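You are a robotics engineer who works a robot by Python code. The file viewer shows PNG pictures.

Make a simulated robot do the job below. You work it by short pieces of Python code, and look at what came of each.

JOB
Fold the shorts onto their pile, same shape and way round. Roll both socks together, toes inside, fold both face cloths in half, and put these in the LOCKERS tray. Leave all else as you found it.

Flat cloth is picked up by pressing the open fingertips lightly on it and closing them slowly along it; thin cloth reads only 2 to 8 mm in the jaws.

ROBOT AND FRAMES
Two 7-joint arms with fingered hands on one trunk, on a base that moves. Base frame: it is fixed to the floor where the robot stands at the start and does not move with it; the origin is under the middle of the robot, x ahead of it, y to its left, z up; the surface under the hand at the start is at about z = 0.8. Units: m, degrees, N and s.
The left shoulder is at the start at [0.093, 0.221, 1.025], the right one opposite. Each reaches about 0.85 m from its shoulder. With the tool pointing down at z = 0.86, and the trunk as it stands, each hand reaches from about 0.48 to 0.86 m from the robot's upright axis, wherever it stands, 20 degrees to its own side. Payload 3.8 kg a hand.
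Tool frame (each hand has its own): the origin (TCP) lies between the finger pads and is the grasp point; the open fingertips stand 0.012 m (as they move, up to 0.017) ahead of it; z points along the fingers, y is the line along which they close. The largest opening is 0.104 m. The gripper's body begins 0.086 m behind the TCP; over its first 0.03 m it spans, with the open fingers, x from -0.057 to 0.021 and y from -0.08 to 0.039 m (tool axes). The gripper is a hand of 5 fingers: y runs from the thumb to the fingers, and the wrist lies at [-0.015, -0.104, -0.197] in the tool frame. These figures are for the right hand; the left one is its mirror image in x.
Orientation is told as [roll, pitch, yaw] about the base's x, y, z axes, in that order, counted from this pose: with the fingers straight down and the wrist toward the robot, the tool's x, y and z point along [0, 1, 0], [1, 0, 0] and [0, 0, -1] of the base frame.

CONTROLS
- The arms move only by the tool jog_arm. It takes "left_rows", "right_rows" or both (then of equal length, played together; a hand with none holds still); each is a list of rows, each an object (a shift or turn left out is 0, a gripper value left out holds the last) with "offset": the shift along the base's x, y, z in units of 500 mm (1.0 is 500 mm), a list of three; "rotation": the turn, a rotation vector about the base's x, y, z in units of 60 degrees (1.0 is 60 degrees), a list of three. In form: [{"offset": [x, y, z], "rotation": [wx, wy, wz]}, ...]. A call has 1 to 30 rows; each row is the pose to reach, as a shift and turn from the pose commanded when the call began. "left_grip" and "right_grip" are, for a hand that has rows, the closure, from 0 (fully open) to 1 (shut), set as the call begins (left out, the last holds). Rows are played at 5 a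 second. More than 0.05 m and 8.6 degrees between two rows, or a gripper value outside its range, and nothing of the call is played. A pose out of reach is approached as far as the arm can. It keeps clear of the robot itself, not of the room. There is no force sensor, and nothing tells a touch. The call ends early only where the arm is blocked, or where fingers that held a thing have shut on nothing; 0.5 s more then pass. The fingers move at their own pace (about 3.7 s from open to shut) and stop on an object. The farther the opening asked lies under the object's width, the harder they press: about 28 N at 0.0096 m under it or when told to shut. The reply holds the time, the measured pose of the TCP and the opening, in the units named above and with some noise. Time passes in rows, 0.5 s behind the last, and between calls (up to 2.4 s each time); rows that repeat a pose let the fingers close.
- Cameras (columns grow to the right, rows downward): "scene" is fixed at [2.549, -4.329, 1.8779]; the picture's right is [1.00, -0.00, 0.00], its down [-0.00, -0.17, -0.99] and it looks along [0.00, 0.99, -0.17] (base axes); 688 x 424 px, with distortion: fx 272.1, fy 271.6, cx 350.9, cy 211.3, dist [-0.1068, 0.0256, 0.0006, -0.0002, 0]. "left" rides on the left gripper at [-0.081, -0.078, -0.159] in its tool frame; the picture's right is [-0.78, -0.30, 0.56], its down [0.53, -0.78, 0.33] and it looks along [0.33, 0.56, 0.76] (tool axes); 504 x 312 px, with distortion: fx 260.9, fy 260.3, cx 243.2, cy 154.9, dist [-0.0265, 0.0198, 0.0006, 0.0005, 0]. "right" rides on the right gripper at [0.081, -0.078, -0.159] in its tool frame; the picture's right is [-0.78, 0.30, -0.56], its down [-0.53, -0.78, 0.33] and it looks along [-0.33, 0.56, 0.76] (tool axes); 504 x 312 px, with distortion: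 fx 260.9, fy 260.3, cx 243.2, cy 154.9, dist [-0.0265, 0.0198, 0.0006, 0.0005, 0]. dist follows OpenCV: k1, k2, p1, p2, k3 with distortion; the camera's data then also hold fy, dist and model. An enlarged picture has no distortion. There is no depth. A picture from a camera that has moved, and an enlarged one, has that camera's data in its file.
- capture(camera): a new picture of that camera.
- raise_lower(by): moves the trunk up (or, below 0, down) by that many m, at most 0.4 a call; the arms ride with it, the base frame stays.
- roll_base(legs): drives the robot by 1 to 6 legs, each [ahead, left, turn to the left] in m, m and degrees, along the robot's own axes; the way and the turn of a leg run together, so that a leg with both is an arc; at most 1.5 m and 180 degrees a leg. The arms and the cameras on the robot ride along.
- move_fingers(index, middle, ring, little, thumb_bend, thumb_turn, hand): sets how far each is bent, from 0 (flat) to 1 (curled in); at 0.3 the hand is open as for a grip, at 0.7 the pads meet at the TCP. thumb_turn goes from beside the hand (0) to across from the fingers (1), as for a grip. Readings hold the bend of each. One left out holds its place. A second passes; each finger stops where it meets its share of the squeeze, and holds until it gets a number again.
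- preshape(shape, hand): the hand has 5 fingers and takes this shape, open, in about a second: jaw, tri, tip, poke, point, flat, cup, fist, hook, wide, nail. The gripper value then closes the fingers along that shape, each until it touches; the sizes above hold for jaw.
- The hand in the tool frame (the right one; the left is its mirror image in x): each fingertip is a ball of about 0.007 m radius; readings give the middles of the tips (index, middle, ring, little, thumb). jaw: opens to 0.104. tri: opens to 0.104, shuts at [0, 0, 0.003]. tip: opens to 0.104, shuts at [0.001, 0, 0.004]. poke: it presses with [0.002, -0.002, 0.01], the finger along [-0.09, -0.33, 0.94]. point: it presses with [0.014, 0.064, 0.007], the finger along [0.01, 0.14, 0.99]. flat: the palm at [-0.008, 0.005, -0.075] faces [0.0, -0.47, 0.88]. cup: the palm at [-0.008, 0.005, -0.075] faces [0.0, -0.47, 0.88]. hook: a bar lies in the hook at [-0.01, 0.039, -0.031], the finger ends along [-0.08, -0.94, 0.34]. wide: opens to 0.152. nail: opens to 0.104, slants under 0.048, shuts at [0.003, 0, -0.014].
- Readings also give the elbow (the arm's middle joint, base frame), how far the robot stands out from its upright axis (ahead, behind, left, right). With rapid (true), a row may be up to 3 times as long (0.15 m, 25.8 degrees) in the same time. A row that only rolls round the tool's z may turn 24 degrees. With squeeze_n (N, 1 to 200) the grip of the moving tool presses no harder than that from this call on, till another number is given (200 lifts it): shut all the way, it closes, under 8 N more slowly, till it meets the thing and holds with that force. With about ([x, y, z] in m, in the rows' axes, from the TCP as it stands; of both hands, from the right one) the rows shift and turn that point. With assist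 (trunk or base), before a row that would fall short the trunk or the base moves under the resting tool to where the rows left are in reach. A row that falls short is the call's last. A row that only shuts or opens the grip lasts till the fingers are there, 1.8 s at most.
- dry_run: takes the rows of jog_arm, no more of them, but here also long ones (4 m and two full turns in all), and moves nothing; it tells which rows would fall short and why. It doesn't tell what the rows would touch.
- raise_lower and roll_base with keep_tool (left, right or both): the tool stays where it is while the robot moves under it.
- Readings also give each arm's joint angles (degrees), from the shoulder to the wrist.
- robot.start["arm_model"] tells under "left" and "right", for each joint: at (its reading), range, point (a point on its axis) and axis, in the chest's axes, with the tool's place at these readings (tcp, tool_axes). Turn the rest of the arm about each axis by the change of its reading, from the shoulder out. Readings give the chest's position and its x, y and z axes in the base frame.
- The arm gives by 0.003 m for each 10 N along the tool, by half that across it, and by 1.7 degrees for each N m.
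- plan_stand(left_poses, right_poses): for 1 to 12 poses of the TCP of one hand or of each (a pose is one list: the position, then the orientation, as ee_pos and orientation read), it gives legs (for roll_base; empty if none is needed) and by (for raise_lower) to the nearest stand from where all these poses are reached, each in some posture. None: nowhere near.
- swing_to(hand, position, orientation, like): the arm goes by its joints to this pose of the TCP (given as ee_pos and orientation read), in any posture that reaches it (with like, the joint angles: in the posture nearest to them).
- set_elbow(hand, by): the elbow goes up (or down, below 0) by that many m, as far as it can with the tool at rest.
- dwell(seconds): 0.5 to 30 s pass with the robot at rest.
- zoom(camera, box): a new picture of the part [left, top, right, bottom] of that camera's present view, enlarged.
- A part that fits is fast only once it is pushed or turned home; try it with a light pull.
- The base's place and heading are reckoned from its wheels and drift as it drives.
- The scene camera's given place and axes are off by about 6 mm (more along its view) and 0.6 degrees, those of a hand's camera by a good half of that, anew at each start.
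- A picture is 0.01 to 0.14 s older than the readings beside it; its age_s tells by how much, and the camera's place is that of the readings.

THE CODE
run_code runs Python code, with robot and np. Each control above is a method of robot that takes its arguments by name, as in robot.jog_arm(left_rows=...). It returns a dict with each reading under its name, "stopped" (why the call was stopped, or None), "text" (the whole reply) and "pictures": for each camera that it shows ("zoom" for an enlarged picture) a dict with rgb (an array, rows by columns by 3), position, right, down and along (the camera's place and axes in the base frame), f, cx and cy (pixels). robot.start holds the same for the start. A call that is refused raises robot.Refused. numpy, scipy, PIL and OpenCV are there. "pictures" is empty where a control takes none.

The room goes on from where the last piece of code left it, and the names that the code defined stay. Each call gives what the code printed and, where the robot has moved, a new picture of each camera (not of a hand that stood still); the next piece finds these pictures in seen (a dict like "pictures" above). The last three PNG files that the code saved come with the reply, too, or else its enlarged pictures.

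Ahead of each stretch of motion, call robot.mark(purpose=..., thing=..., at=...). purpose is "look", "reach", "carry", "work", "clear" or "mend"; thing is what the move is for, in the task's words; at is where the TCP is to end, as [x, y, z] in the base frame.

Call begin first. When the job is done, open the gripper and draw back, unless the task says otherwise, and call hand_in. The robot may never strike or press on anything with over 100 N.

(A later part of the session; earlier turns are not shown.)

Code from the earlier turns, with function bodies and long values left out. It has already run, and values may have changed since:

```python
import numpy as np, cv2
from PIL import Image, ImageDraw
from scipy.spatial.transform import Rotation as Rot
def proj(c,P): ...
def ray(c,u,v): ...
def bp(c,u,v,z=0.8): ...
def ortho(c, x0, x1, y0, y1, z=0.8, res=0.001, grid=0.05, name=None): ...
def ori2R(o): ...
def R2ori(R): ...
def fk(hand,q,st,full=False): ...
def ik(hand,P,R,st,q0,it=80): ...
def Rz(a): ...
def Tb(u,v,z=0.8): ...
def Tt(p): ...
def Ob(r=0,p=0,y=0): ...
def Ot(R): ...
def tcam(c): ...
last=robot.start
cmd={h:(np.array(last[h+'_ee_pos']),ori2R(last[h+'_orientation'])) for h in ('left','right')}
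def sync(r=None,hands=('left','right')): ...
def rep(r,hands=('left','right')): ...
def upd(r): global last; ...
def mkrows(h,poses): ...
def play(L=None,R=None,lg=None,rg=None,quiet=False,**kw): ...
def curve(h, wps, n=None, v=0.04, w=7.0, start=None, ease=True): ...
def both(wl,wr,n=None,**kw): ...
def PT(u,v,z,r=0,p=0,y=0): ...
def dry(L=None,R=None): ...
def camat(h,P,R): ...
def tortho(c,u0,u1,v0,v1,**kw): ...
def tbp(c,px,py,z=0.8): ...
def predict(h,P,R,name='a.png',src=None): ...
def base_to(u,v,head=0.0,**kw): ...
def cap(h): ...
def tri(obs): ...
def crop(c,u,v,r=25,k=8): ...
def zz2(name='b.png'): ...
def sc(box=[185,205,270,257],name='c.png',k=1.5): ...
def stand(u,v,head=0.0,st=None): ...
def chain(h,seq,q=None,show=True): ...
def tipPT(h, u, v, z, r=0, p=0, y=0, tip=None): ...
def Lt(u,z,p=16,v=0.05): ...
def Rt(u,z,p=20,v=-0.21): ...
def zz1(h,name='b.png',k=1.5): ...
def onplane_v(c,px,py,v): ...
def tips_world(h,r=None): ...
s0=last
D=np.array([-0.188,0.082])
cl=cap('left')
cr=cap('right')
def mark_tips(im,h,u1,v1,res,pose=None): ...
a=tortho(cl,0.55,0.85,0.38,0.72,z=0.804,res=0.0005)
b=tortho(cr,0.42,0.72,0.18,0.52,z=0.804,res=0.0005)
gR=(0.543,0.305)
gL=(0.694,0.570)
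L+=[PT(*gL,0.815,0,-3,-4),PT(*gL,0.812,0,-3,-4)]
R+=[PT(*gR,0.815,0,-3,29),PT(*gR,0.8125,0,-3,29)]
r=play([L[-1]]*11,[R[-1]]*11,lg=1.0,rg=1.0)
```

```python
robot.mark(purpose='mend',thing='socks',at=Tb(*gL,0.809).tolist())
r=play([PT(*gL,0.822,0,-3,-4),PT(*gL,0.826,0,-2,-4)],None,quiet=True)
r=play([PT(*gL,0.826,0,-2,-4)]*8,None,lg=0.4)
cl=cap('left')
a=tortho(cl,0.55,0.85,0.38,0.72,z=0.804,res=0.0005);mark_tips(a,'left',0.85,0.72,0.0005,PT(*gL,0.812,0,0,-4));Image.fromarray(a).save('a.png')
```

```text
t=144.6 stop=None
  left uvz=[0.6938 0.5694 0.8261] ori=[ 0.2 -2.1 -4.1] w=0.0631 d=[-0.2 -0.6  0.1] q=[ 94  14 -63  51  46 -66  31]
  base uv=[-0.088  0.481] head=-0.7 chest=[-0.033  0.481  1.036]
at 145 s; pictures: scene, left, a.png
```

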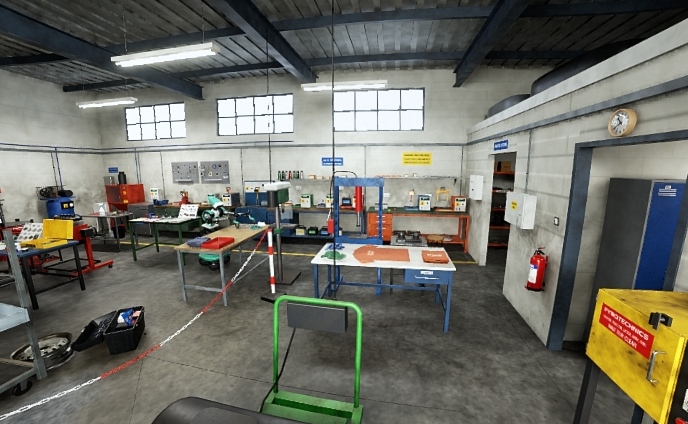

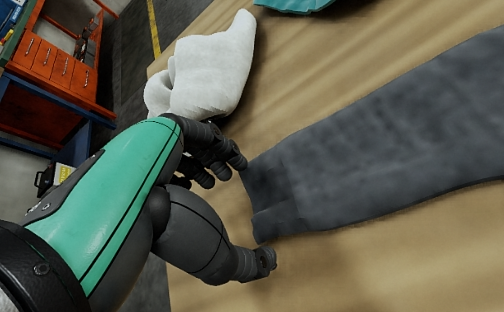

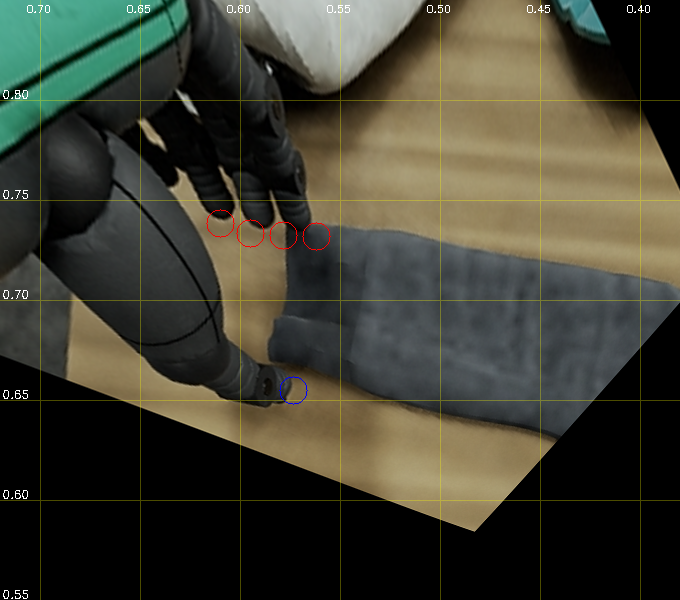

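```python
gL=(0.683,0.545)
L=curve('left',[PT(*gL,0.821,0,-2,-10)],n=3)+[PT(*gL,0.814,0,-2,-10),PT(*gL,0.810,0,-2,-10)]
r=play(L,None)
r=play([L[-1]]*12,None,lg=1.0)
print(r['left_fingertips'])
zz1('left')
```

```text
t=146.0 stop=None
  left uvz=[0.6826 0.5445 0.8106] ori=[  0.2  -2.1 -10.1] w=0.0631 d=[-0.4 -0.5  0.6] q=[ 92  14 -62  54  47 -64  27]
  base uv=[-0.088  0.481] head=-0.7 chest=[-0.033  0.481  1.036]
t=151.0 stop=None
  left uvz=[0.6825 0.5446 0.8109] ori=[  0.2  -2.1 -10.1] w=0.0000 d=[-0.5 -0.4  0.9] q=[ 92  14 -62  54  47 -64  27]
  base uv=[-0.088  0.481] head=-0.7 chest=[-0.033  0.481  1.036]
[[-0.0058, 0.004, 0.0059], [0.0128, 0.0025, 0.0032], [0.0272, 0.0, 0.0011], [0.0427, 0.0025, -0.0116], [0.0001, -0.0079, 0.0035]]
at 151 s; pictures: scene, left, b.png
```

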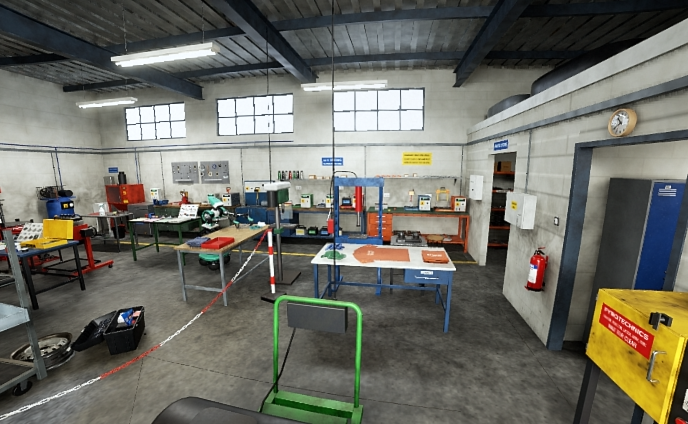

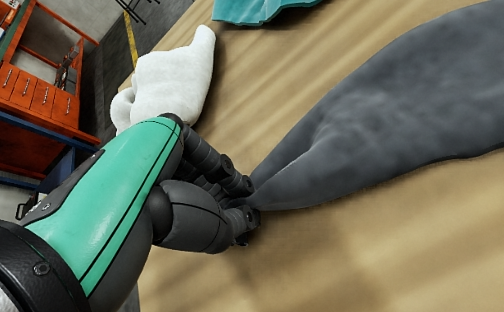

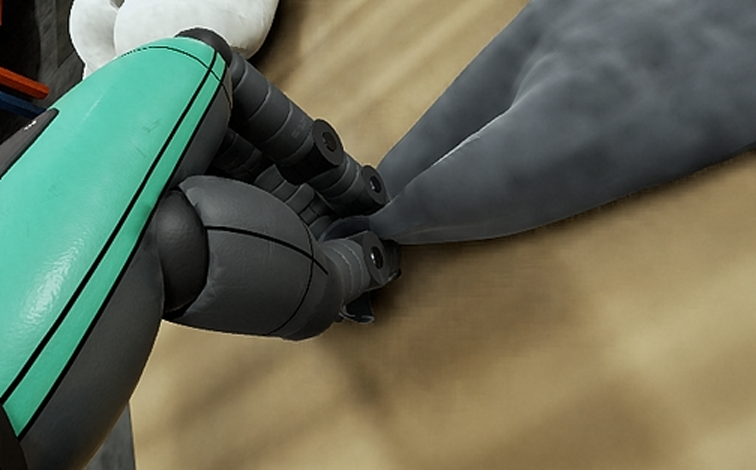

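```python
robot.mark(purpose='carry',thing='socks',at=Tb(0.38,0.40,0.825).tolist())
L,R=both([PT(0.675,0.565,0.87,0,-4,-8),PT(0.665,0.60,0.915,0,-6,-4)],[PT(0.538,0.32,0.87,0,-6,29),PT(0.52,0.35,0.915,0,-8,29)],v=0.022)
r=play(L,R)
r=base_to(-0.165,0.50,head=-0.7)
cl=cap('left');cr=cap('right')
a=tortho(cl,0.25,0.85,0.25,0.8,z=0.804);b=tortho(cr,0.25,0.85,0.25,0.8,z=0.804)
Image.fromarray(np.hstack([a,b])).save('a.png')
z=sc([215,208,265,238],k=1.5)
```

```text
t=153.0 stop=None
  left uvz=[0.6646 0.6    0.9152] ori=[ 0.2 -5.8 -4.2] w=0.0000 d=[-0.4  0.   0.2] q=[ 97  25 -59  69  47 -75  33]
  right uvz=[0.5195 0.3497 0.915 ] ori=[ 0.1 -7.7 29.2] w=0.0000 d=[-0.5 -0.3  0. ] q=[102  53 -73 107  73 -63  25]
  base uv=[-0.088  0.481] head=-0.7 chest=[-0.033  0.481  1.036]
t=154.7 stop=None
  left uvz=[0.5881 0.618  0.914 ] ori=[ 0.2 -5.7 -4.3] w=0.0000 d=[0. 0. 0.] q=[ 97  25 -59  69  47 -75  33]
  right uvz=[0.4432 0.3679 0.9142] ori=[ 0.1 -8.  29.2] w=0.0000 d=[0. 0. 0.] q=[102  53 -73 107  73 -62  26]
  base uv=[-0.164  0.498] head=-0.6 chest=[-0.11   0.5    1.036]
at 155 s; pictures: scene, right, left, a.png, c.png
```

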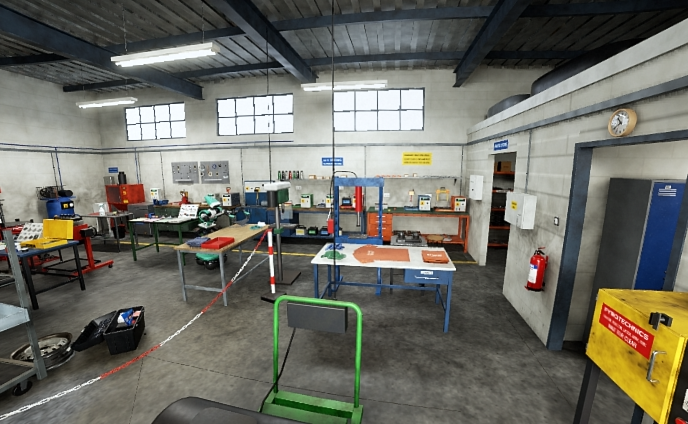

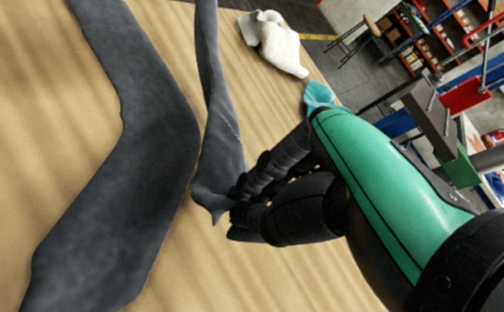

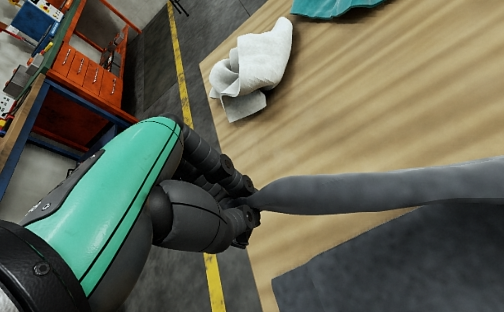

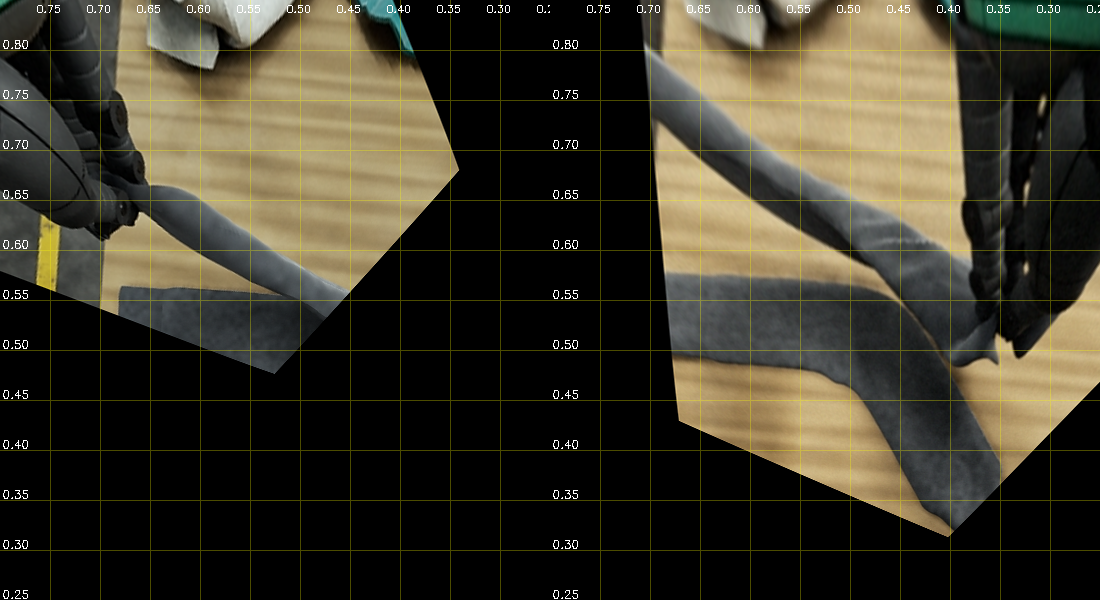

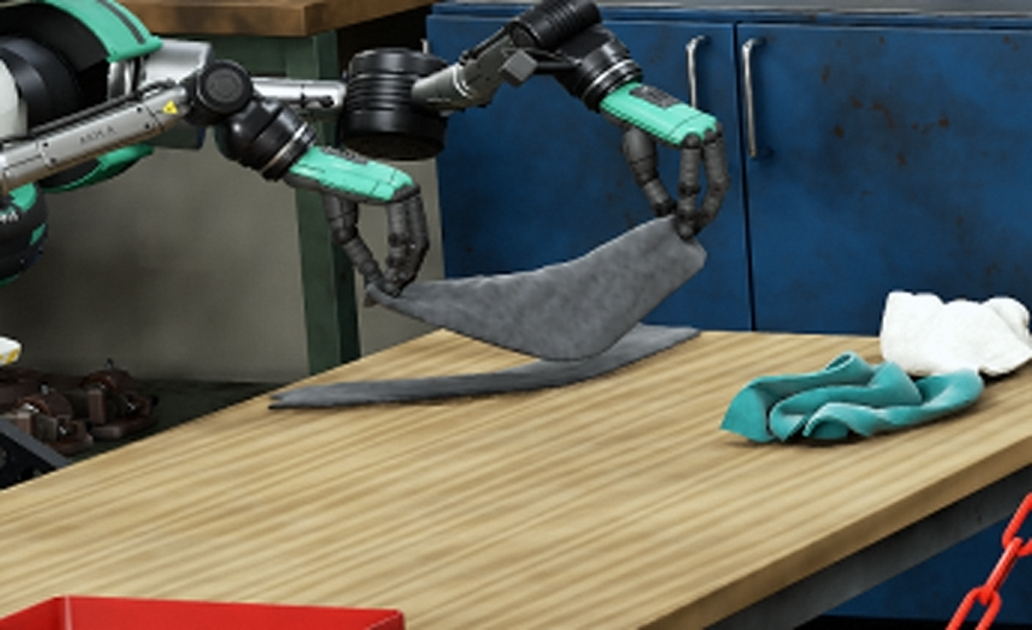

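```python
tL=np.array([0.523,0.652]);tR=np.array([0.381,0.399]);nn=np.array([0.869,-0.494])
wp=[(0.068,0.888),(0.045,0.862),(0.02,0.84),(0.0,0.826)]
L,R=both([PT(*(tL+nn*o),z_,0,-8,-4) for o,z_ in wp],[PT(*(tR+nn*o),z_,0,-10,29) for o,z_ in wp],v=0.012)
r=play(L,R)
cl=cap('left');cr=cap('right')
a=tortho(cl,0.25,0.7,0.25,0.8,z=0.806);b=tortho(cr,0.25,0.7,0.25,0.8,z=0.806)
Image.fromarray(np.hstack([a,b])).save('a.png')
z=sc([215,208,265,238],k=1.5)
```

```text
t=158.7 stop=None
  left uvz=[0.5226 0.6528 0.8273] ori=[ 0.1 -7.9 -4.2] w=0.0000 d=[-0.4  0.8  1.3] q=[ 82  42 -60  95  42 -70  44]
  right uvz=[0.3803 0.3985 0.8261] ori=[ 0.1 -9.9 29.2] w=0.0000 d=[-0.7 -0.5  0.1] q=[ 91  58 -77 123  54 -56  42]
  base uv=[-0.164  0.498] head=-0.6 chest=[-0.11   0.5    1.037]
at 159 s; pictures: scene, right, left, a.png, c.png
```

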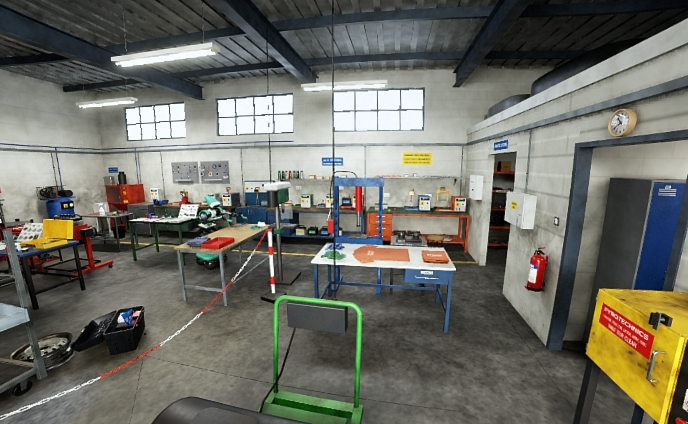

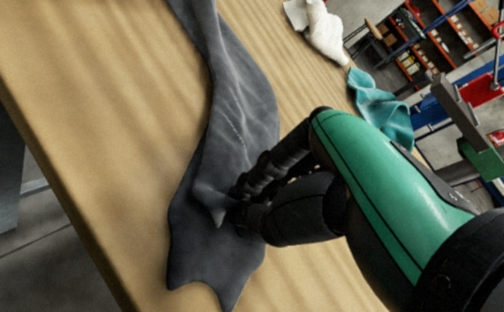

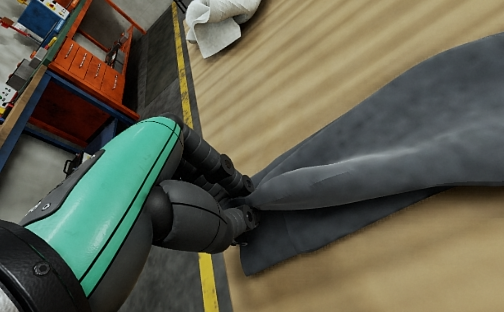

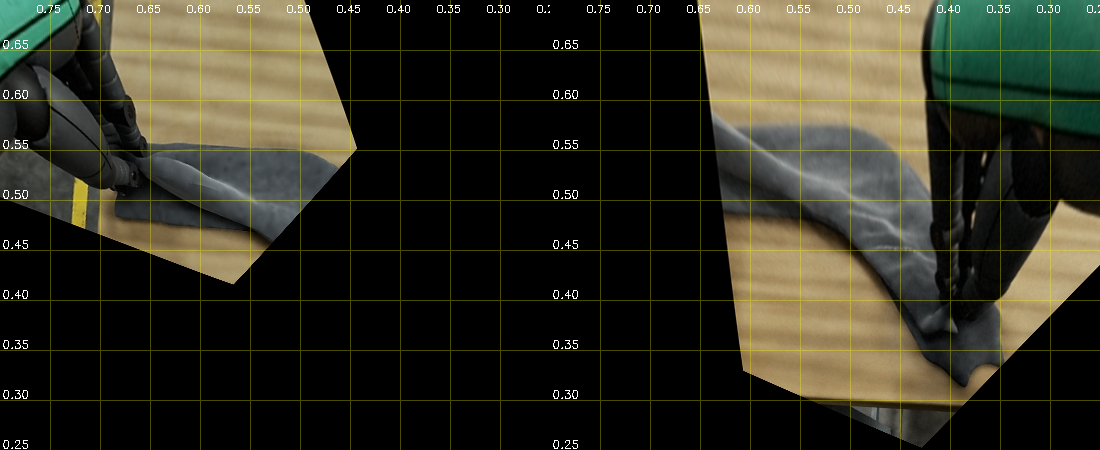

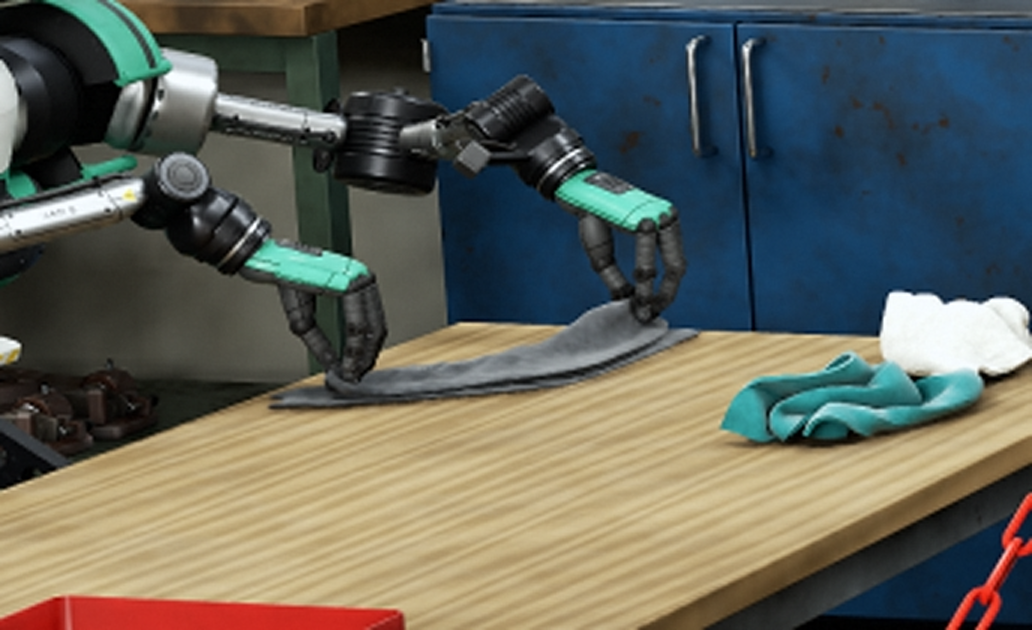

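```python
r=play([PT(*tL,0.821,0,-4,-4),PT(*tL,0.8175,0,-2,-4)],[PT(*tR,0.822,0,-8,29),PT(*tR,0.821,0,-6,29)],quiet=True)
robot.mark(purpose='clear',thing='socks',at=Tb(0.52,0.66,0.86).tolist())
r=play([cmd['left']]*8+curve('left',[PT(*tL,0.87,0,-2,-4)],n=4),[cmd['right']]*8+curve('right',[PT(0.362,0.388,0.86,0,-4,29)],n=4),lg=0.3,rg=0.35)
cl=cap('left');cr=cap('right')
a=tortho(cl,0.25,0.7,0.25,0.8,z=0.808);b=tortho(cr,0.25,0.7,0.25,0.8,z=0.808)
Image.fromarray(np.hstack([a,b])).save('a.png')
z=sc([215,208,265,238],k=1.5)
```

```text
t=163.2 stop=None
  left uvz=[0.5227 0.6524 0.8707] ori=[-0.1 -2.2 -4.2] w=0.0726 d=[-0.3  0.4  0.7] q=[ 88  38 -57  89  49 -79  39]
  right uvz=[0.3609 0.3884 0.8603] ori=[-0.1 -4.2 29.2] w=0.0673 d=[-1.1  0.4  0.3] q=[ 96  59 -74 124  65 -65  38]
  base uv=[-0.164  0.498] head=-0.6 chest=[-0.111  0.5    1.037]
at 163 s; pictures: scene, right, left, a.png, c.png
```

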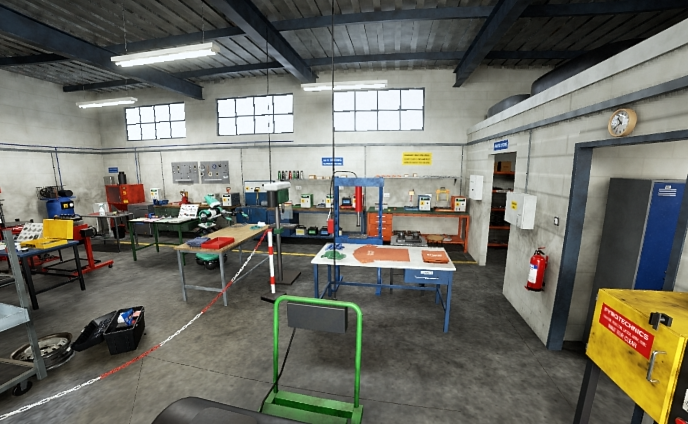

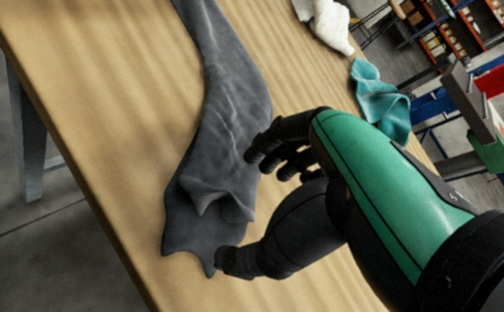

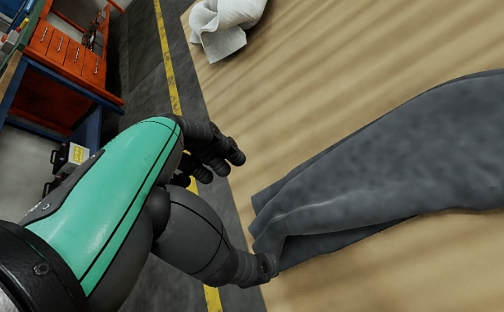

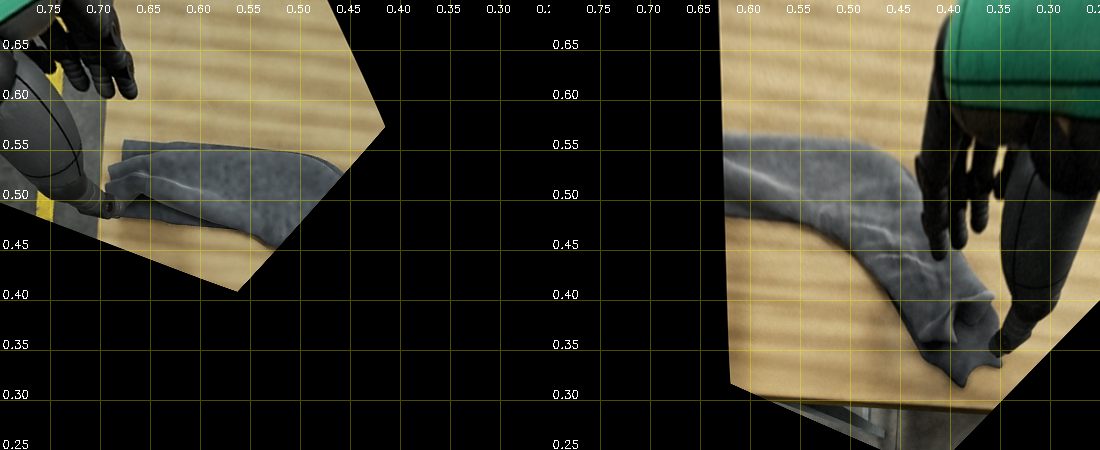

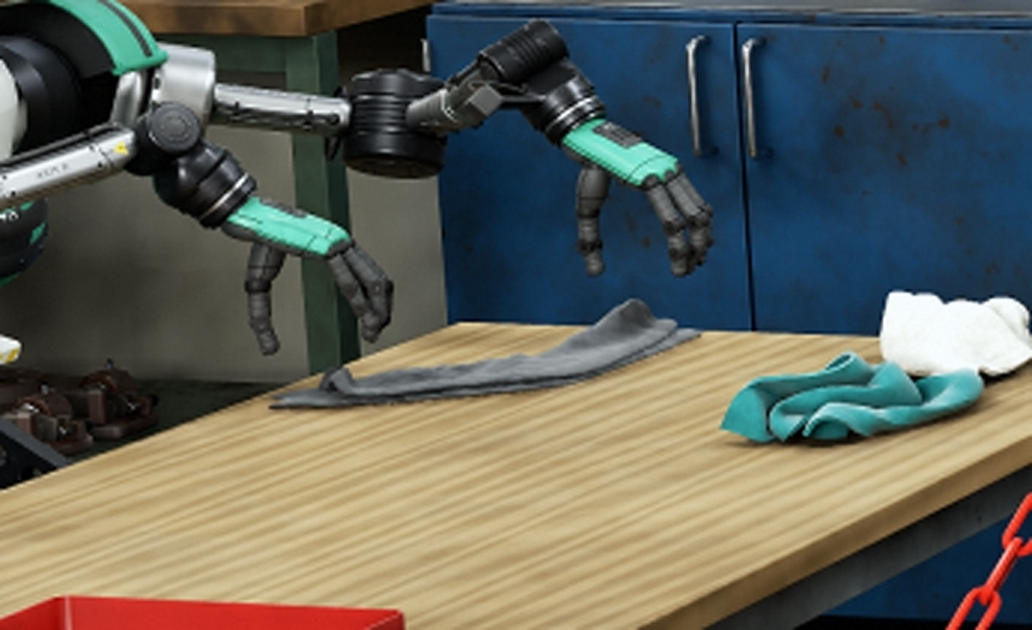

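```python
z1=robot.zoom(camera='right',box=[130,130,300,300])['pictures']['zoom']
im=np.clip((z1['rgb']/255.)**0.65*255,0,255).astype(np.uint8)
Image.fromarray(cv2.resize(im,None,fx=2,fy=2,interpolation=cv2.INTER_CUBIC)).save('b.png')
def lookpose(h,campos,target,px=(380,150),rollpref=None):
    # orientations with the camera at campos and target at pixel px: one free angle
    c=camat(h,np.zeros(3),np.eye(3));d=ray(c,*px);want=Tb(*target)-Tb(*campos);want/=np.linalg.norm(want)
    R1=Rot.align_vectors([want],[d])[0]
    out=[]
    for a in np.arange(0,360,15):
        R=(Rot.from_rotvec(want*np.radians(a))*R1).as_matrix();P=Tb(*campos)-R@c['position'];out.append((P,R))
    return out
for P,R in lookpose('left',(0.27,0.66,0.99),(0.40,0.41,0.82)):
    q,e=ik('left',P,R,last,last['left_joint angles'])
    if e<2e-3: print(np.round(Tt(P),3),np.round(Ot(R)),np.round(q))
```

```text
[0.411 0.585 0.878] [-24. -31. -31.] [ 60.  62. -45. 116.  85. -29.   8.]
[0.42  0.576 0.899] [-10. -36. -47.] [ 65.  60. -46. 113.  93. -31. -12.]
[0.424 0.564 0.92 ] [  6. -37. -64.] [ 69.  57. -47. 111.  99. -34. -29.]
[0.422 0.549 0.94 ] [ 22. -35. -81.] [ 73.  55. -49. 111. 103. -37. -44.]
[0.415 0.533 0.957] [ 36. -29. -96.] [ 77.  54. -50. 111. 105. -39. -58.]
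[0.401 0.517 0.97 ] [  46.  -21. -109.] [ 81.  53. -52. 112. 107. -42. -70.]
[0.384 0.502 0.979] [  55.  -11. -119.] [ 85.  52. -55. 114. 108. -44. -81.]
[0.363 0.489 0.983] [  61.    0. -127.] [ 90.  53. -59. 118. 108. -45. -92.]
[0.341 0.478 0.981] [  66.   12. -135.] [  94.   54.  -64.  122.  108.  -46. -102.]
[0.318 0.472 0.974] [  69.   25. -141.] [  99.   55.  -69.  126.  106.  -46. -112.]
[0.297 0.469 0.962] [  71.   37. -148.] [ 104.   57.  -75.  130.  104.  -45. -122.]
[0.291 0.559 0.824] [-62.  35.  22.] [ 36.  67. -33. 141.  53. -51. 124.]
[0.311 0.572 0.821] [-59.  22.  15.] [ 37.  69. -35. 137.  53. -44. 108.]
[0.334 0.582 0.823] [-56.  10.   8.] [ 40.  69. -37. 132.  55. -38.  91.]
[0.356 0.589 0.83 ] [-51.  -2.   1.] [ 44.  68. -39. 128.  60. -34.  72.]
[0.378 0.592 0.842] [-44. -13.  -8.] [ 49.  67. -41. 123.  67. -31.  52.]
[0.396 0.591 0.859] [-35. -23. -18.] [ 54.  65. -43. 119.  76. -29.  30.]
at 163 s; pictures: b.png
```

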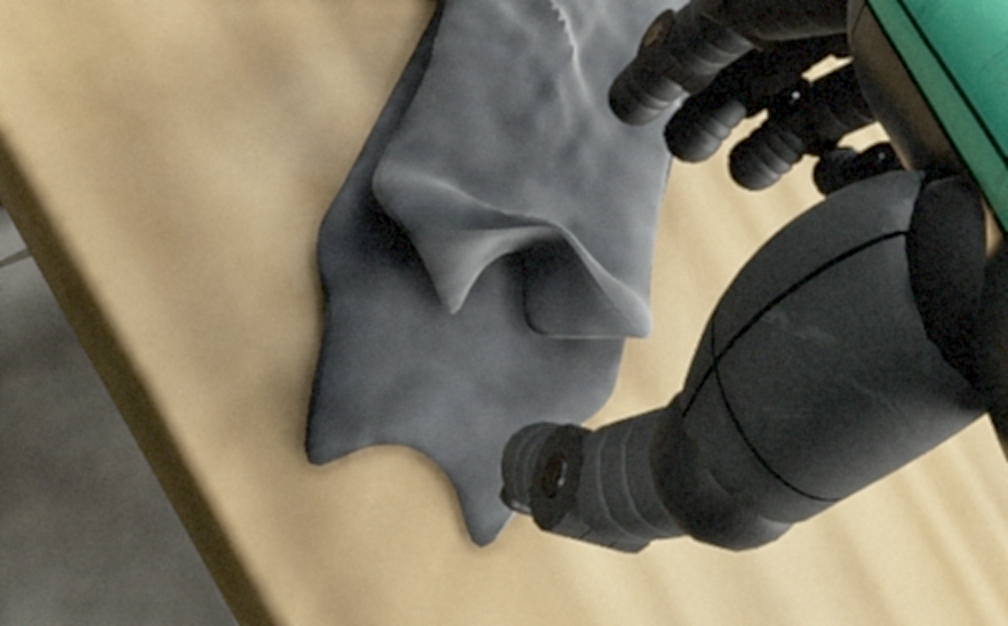

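```python
view=lookpose('left',(0.22,0.76,1.0),(0.42,0.43,0.82),px=(370,130))
for i,(P,R) in enumerate(view):
    q,e=ik('left',P,R,last,last['left_joint angles'])
    if e<2e-3 and abs(Ot(R)[0])<30: print(i,np.round(Tt(P),3),np.round(Ot(R)),np.round(q))
cr=cap('right')
g=(0.359,0.386)
b=tortho(cr,0.27,0.57,0.28,0.62,z=0.805,res=0.0005);mark_tips(b,'right',0.57,0.62,0.0005,PT(*g,0.812,0,-5,31));Image.fromarray(np.clip((b/255.)**0.7*255,0,255).astype(np.uint8)).save('a.png')
```

```text
1 [0.37  0.686 0.899] [-20. -35. -33.] [ 49.  89. -38. 121. 142. -20. -41.]
2 [0.38  0.68  0.922] [ -4. -39. -50.] [ 51.  86. -36. 120. 138. -24. -51.]
3 [0.384 0.67  0.944] [ 14. -39. -67.] [ 56.  83. -36. 119. 135. -28. -60.]
4 [0.383 0.658 0.966] [ 30. -35. -83.] [ 62.  81. -37. 120. 133. -32. -70.]
at 163 s; pictures: a.png
```

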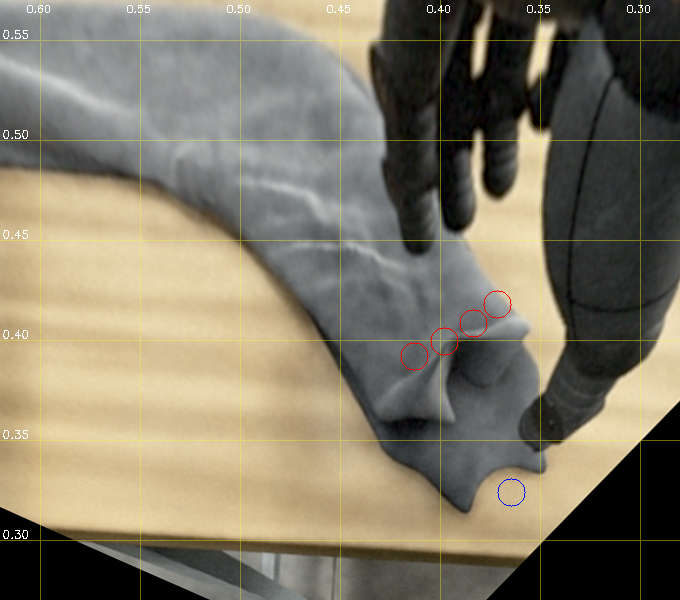

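```python
def dirv(a): return np.array([np.cos(np.radians(a)),np.sin(np.radians(a))])
g=np.array([0.364,0.392]);f=dirv(31)
robot.mark(purpose='reach',thing='socks',at=Tb(*g,0.813).tolist())
L=curve('left',[PT(0.47,0.68,0.93,0,-18,-25),view[2]],n=10)
R=curve('right',[PT(*g,0.824,0,-5,31)],n=len(L)-2)+[PT(*g,0.817,0,-5,31),PT(*g,0.814,0,-5,31)]
dry(L,R)
r=play(L,R,rg=0.21)
def lz(p=(0.40,0.41,0.83),half=55,name='a.png',h='left',k=2,g=0.7):
    c=cap(h);u,v=proj(c,Tb(*p));hw=half*504/312
    u=np.clip(u,hw,504-hw);v=np.clip(v,half,312-half)
    z=robot.zoom(camera=h,box=[int(u-hw),int(v-half),int(u+hw),int(v+half)])['pictures']['zoom']
    im=np.clip((z['rgb']/255.)**g*255,0,255).astype(np.uint8);im=cv2.resize(im,None,fx=k,fy=k,interpolation=cv2.INTER_CUBIC)
    if name:Image.fromarray(im).save(name)
    z['big']=im
    return z
lz(name='a.png')
robot.mark(purpose='work',thing='socks',at=Tb(0.42,0.425,0.83).tolist())
R=[PT(*(g+f*min(0.034,0.0028*i)),0.8135-0.0015*min(1,i/12),0,-5,31) for i in range(1,16)]
r=play(None,R,rg=1.0)
print(r['right_fingertips'])
lz(name='b.png');zz1('right','c.png')
```

```text
every row is in reach
left fingertips at the last pose, as now bent (base frame): [[0.484, 0.587, 0.947], [0.499, 0.596, 0.946], [0.513, 0.606, 0.949], [0.521, 0.62, 0.958], [0.452, 0.648, 0.893]]
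right fingertips at the last pose, as now bent (base frame): [[0.45, 0.36, 0.814], [0.457, 0.344, 0.814], [0.463, 0.328, 0.818], [0.47, 0.315, 0.83], [0.376, 0.322, 0.808]]
t=165.5 stop=None
  left uvz=[0.3793 0.6806 0.9228] ori=[ -3.7 -38.7 -49.4] w=0.0726 d=[-0.5  0.6  1.3] q=[ 49  86 -33 120 137 -24 -49]
  right uvz=[0.3635 0.392  0.8153] ori=[-0.2 -5.1 30.7] w=0.0817 d=[-0.5  0.   1.3] q=[ 92  59 -78 124  58 -59  38]
  base uv=[-0.164  0.498] head=-0.6 chest=[-0.111  0.5    1.036]
t=169.1 stop=None
  right uvz=[0.3927 0.4102 0.8152] ori=[-0.4 -5.3 30.8] w=0.0000 d=[-0.4  0.7  3.2] q=[ 92  52 -78 117  58 -59  37]
  base uv=[-0.164  0.498] head=-0.6 chest=[-0.111  0.5    1.036]
[[0.0061, 0.0025, 0.0039], [-0.0115, 0.0042, 0.0049], [-0.0282, -0.0001, 0.0], [-0.0433, 0.0017, -0.0116], [0.0002, -0.0162, 0.0051]]
at 170 s; pictures: scene, right, left, a.png, b.png, c.png
```

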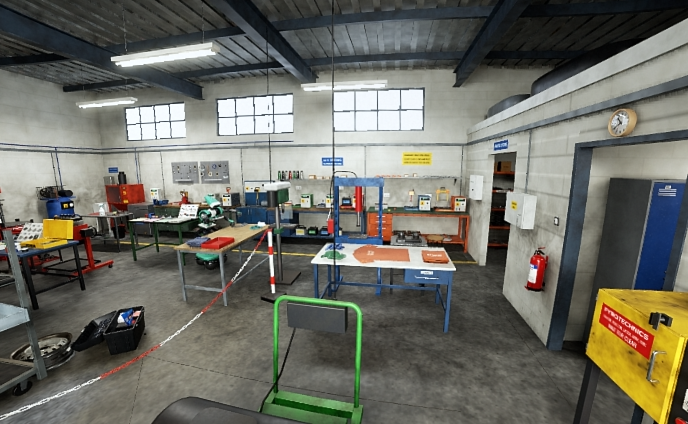

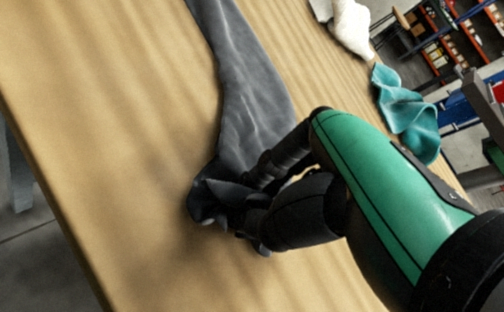

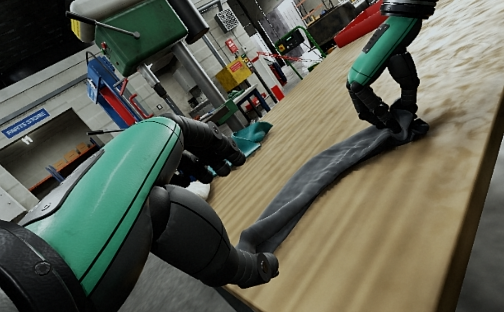

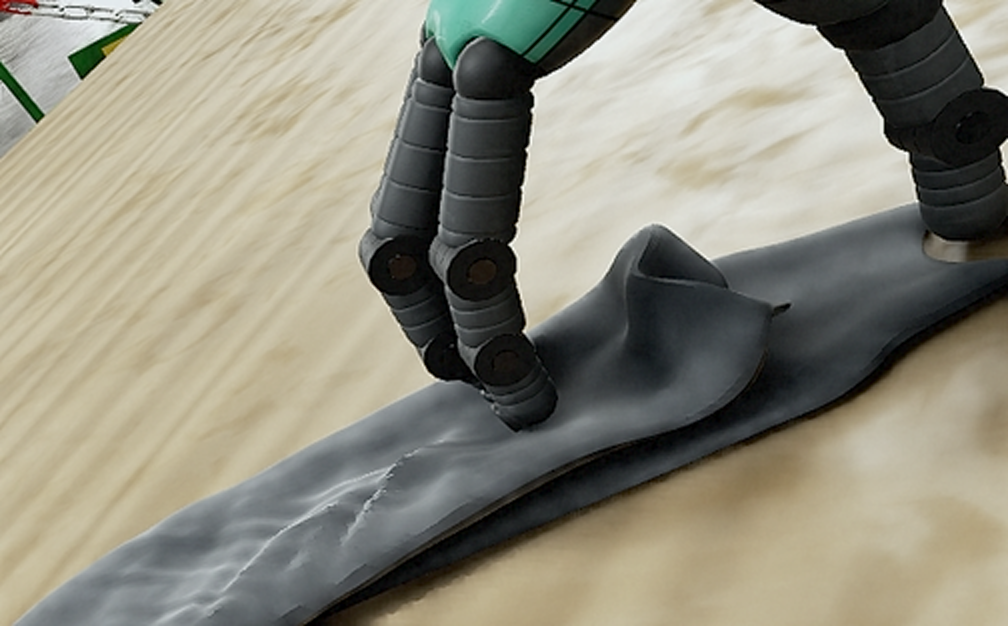

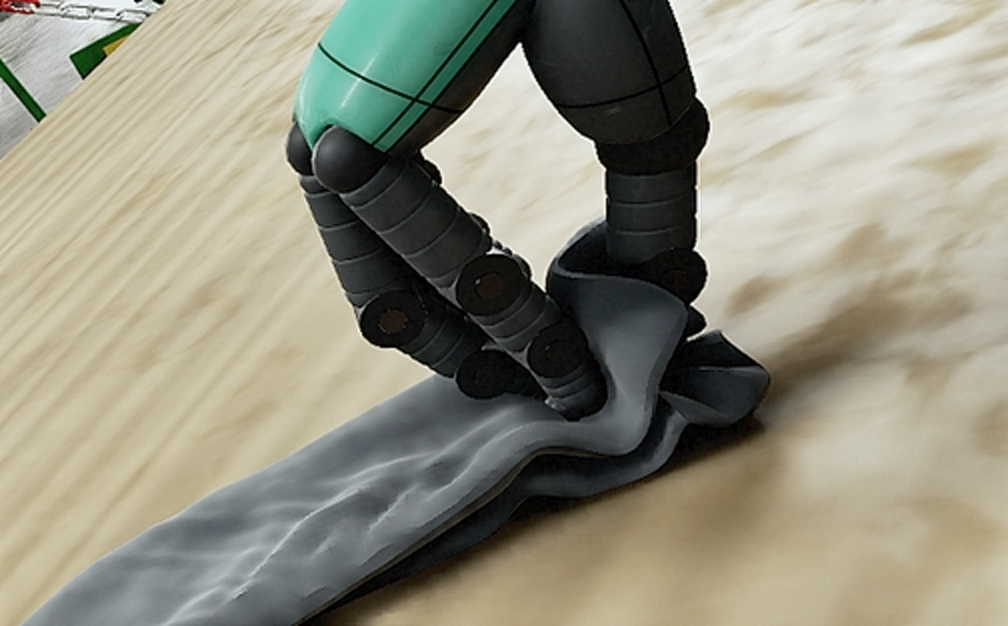

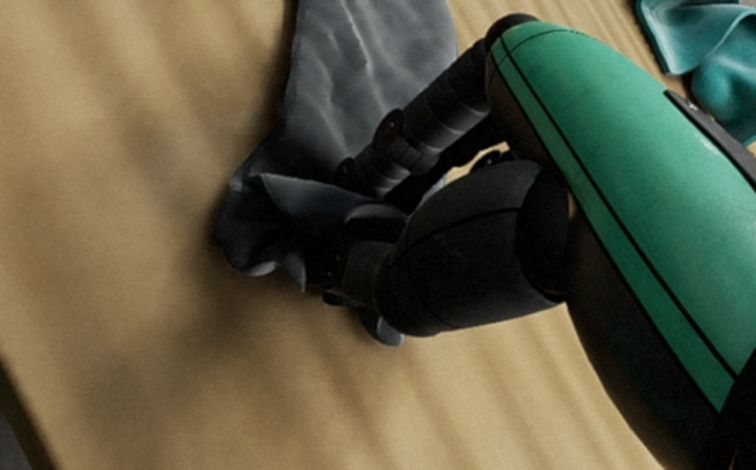

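```python
g0=g+f*0.034
wp=[(0.002,0.826,5),(0.018,0.842,22),(0.040,0.845,40),(0.056,0.835,55)]
R=curve('right',[PT(*(g0+f*s),z_,0,p,31) for s,z_,p in wp],v=0.012,w=5)
dry(None,R)
r=play(None,R)
lz((0.44,0.44,0.83),name='b.png');zz1('right','c.png')
```

```text
right hand would fall short: row 14 (row 14: the arm is stretched; short by 0.008 m and 4.0 degrees; the last pose is in reach with the trunk moved by -0.05 m; with assist the robot looks for a place from which the rows are in reach)
right fingertips at the last pose, as now bent (base frame): [[0.494, 0.378, 0.83], [0.501, 0.361, 0.831], [0.508, 0.347, 0.835], [0.524, 0.338, 0.841], [0.488, 0.369, 0.843]]
t=173.1 stop=None
  right uvz=[0.4353 0.436  0.8397] ori=[-0.2 50.8 30.9] w=0.0000 d=[-5.9 -2.3  4.7] q=[ 110  -12  -92   13   91 -105   -7]
  base uv=[-0.164  0.498] head=-0.6 chest=[-0.109  0.5    1.035]
at 173 s; pictures: scene, right, b.png, c.png
```

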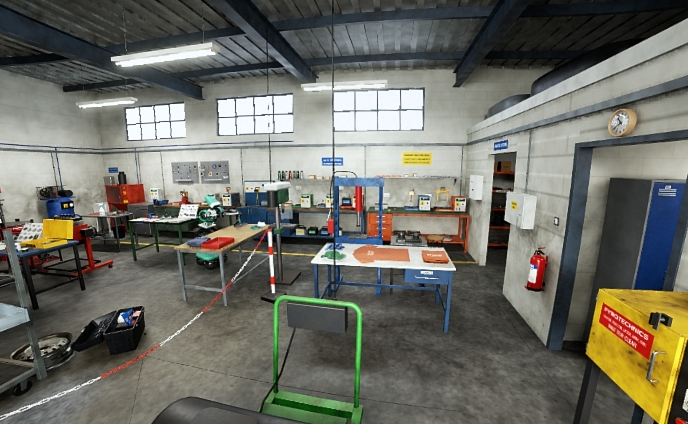

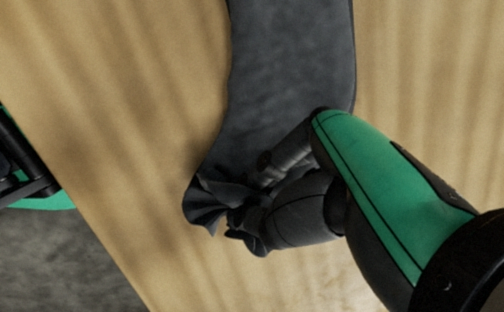

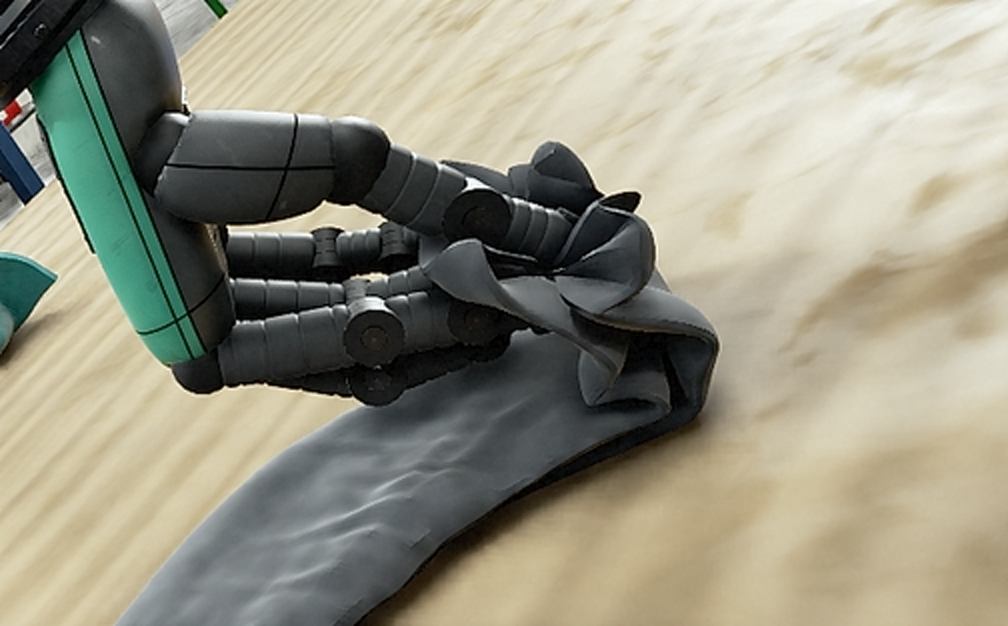

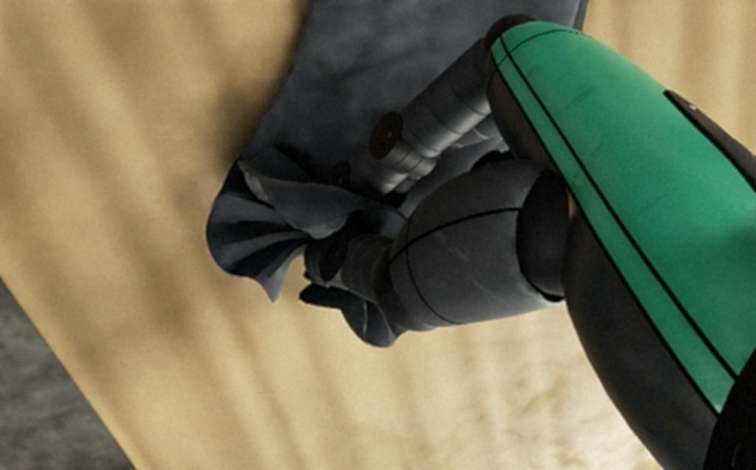

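```python
R=[PT(*(g0+f*0.052),0.837,0,50,31)]*3
R+=curve('right',[PT(*(g0+f*0.068),0.836,0,45,31),PT(*(g0+f*0.092),0.842,0,36,31)],n=6,start=R[-1])
dry(None,R)
r=play(None,R,rg=0.72)
lz((0.44,0.44,0.83),name='b.png');zz1('right','c.png')
```

```text
every row is in reach
right fingertips at the last pose, as now bent (base frame): [[0.521, 0.391, 0.842], [0.527, 0.378, 0.842], [0.536, 0.359, 0.847], [0.549, 0.349, 0.856], [0.512, 0.381, 0.85]]
t=175.4 stop=None
  right uvz=[0.4657 0.4542 0.8465] ori=[-0.  31.7 31.2] w=0.0319 d=[-6.3 -2.7  4.5] q=[108   8 -82  49  85 -91   8]
  base uv=[-0.164  0.498] head=-0.6 chest=[-0.111  0.5    1.037]
at 176 s; pictures: scene, right, b.png, c.png
```

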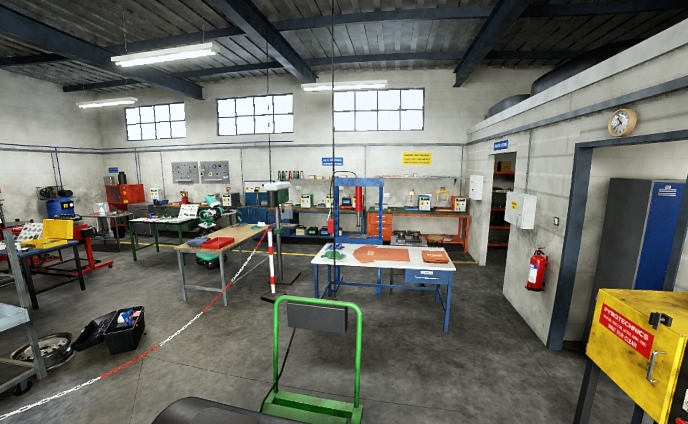

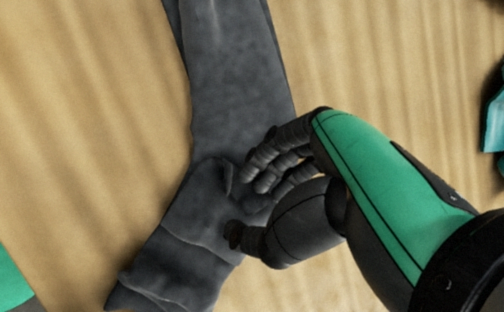

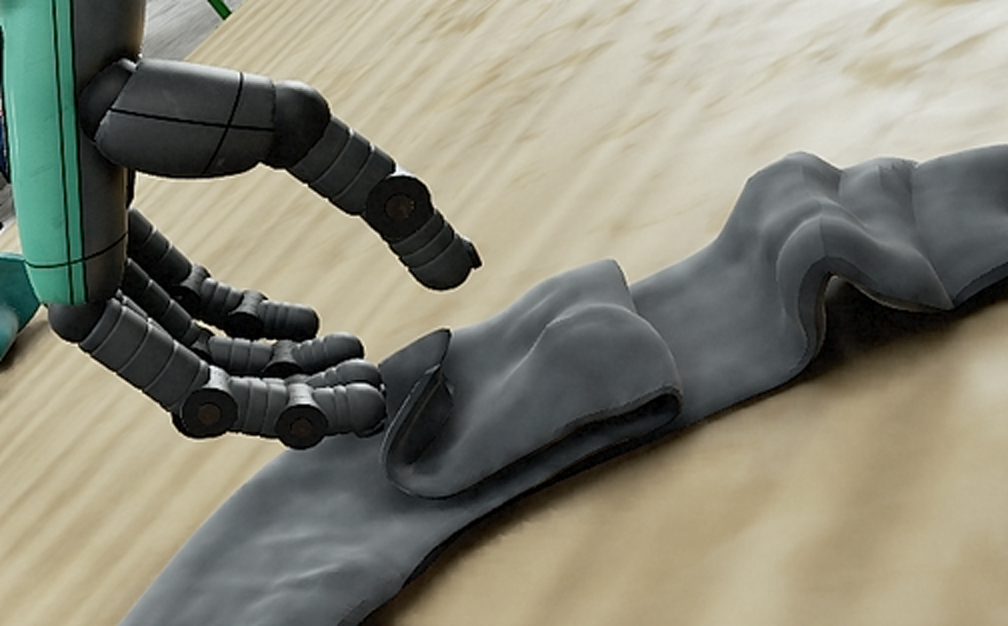

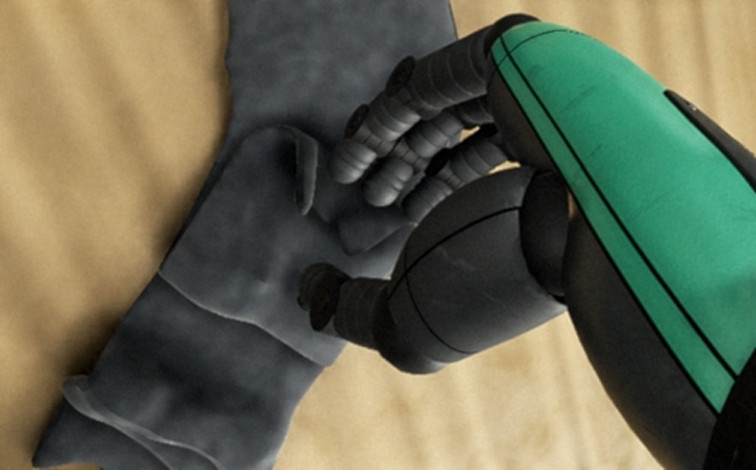

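```python
sync(hands=('right',))
cr=cap('right');cl=cap('left')
def br(im,g=0.7): return np.clip((im/255.)**g*255,0,255).astype(np.uint8)
a=tortho(cl,0.27,0.62,0.28,0.62,z=0.808,res=0.0005);b=tortho(cr,0.27,0.62,0.28,0.62,z=0.808,res=0.0005)
Image.fromarray(br(np.hstack([a,b]))).save('a.png')
z=lz((0.39,0.42,0.82),half=60,name='b.png')
z=sc([222,215,252,235],k=1.5)
```

```text
at 176 s; pictures: a.png, b.png, c.png
```

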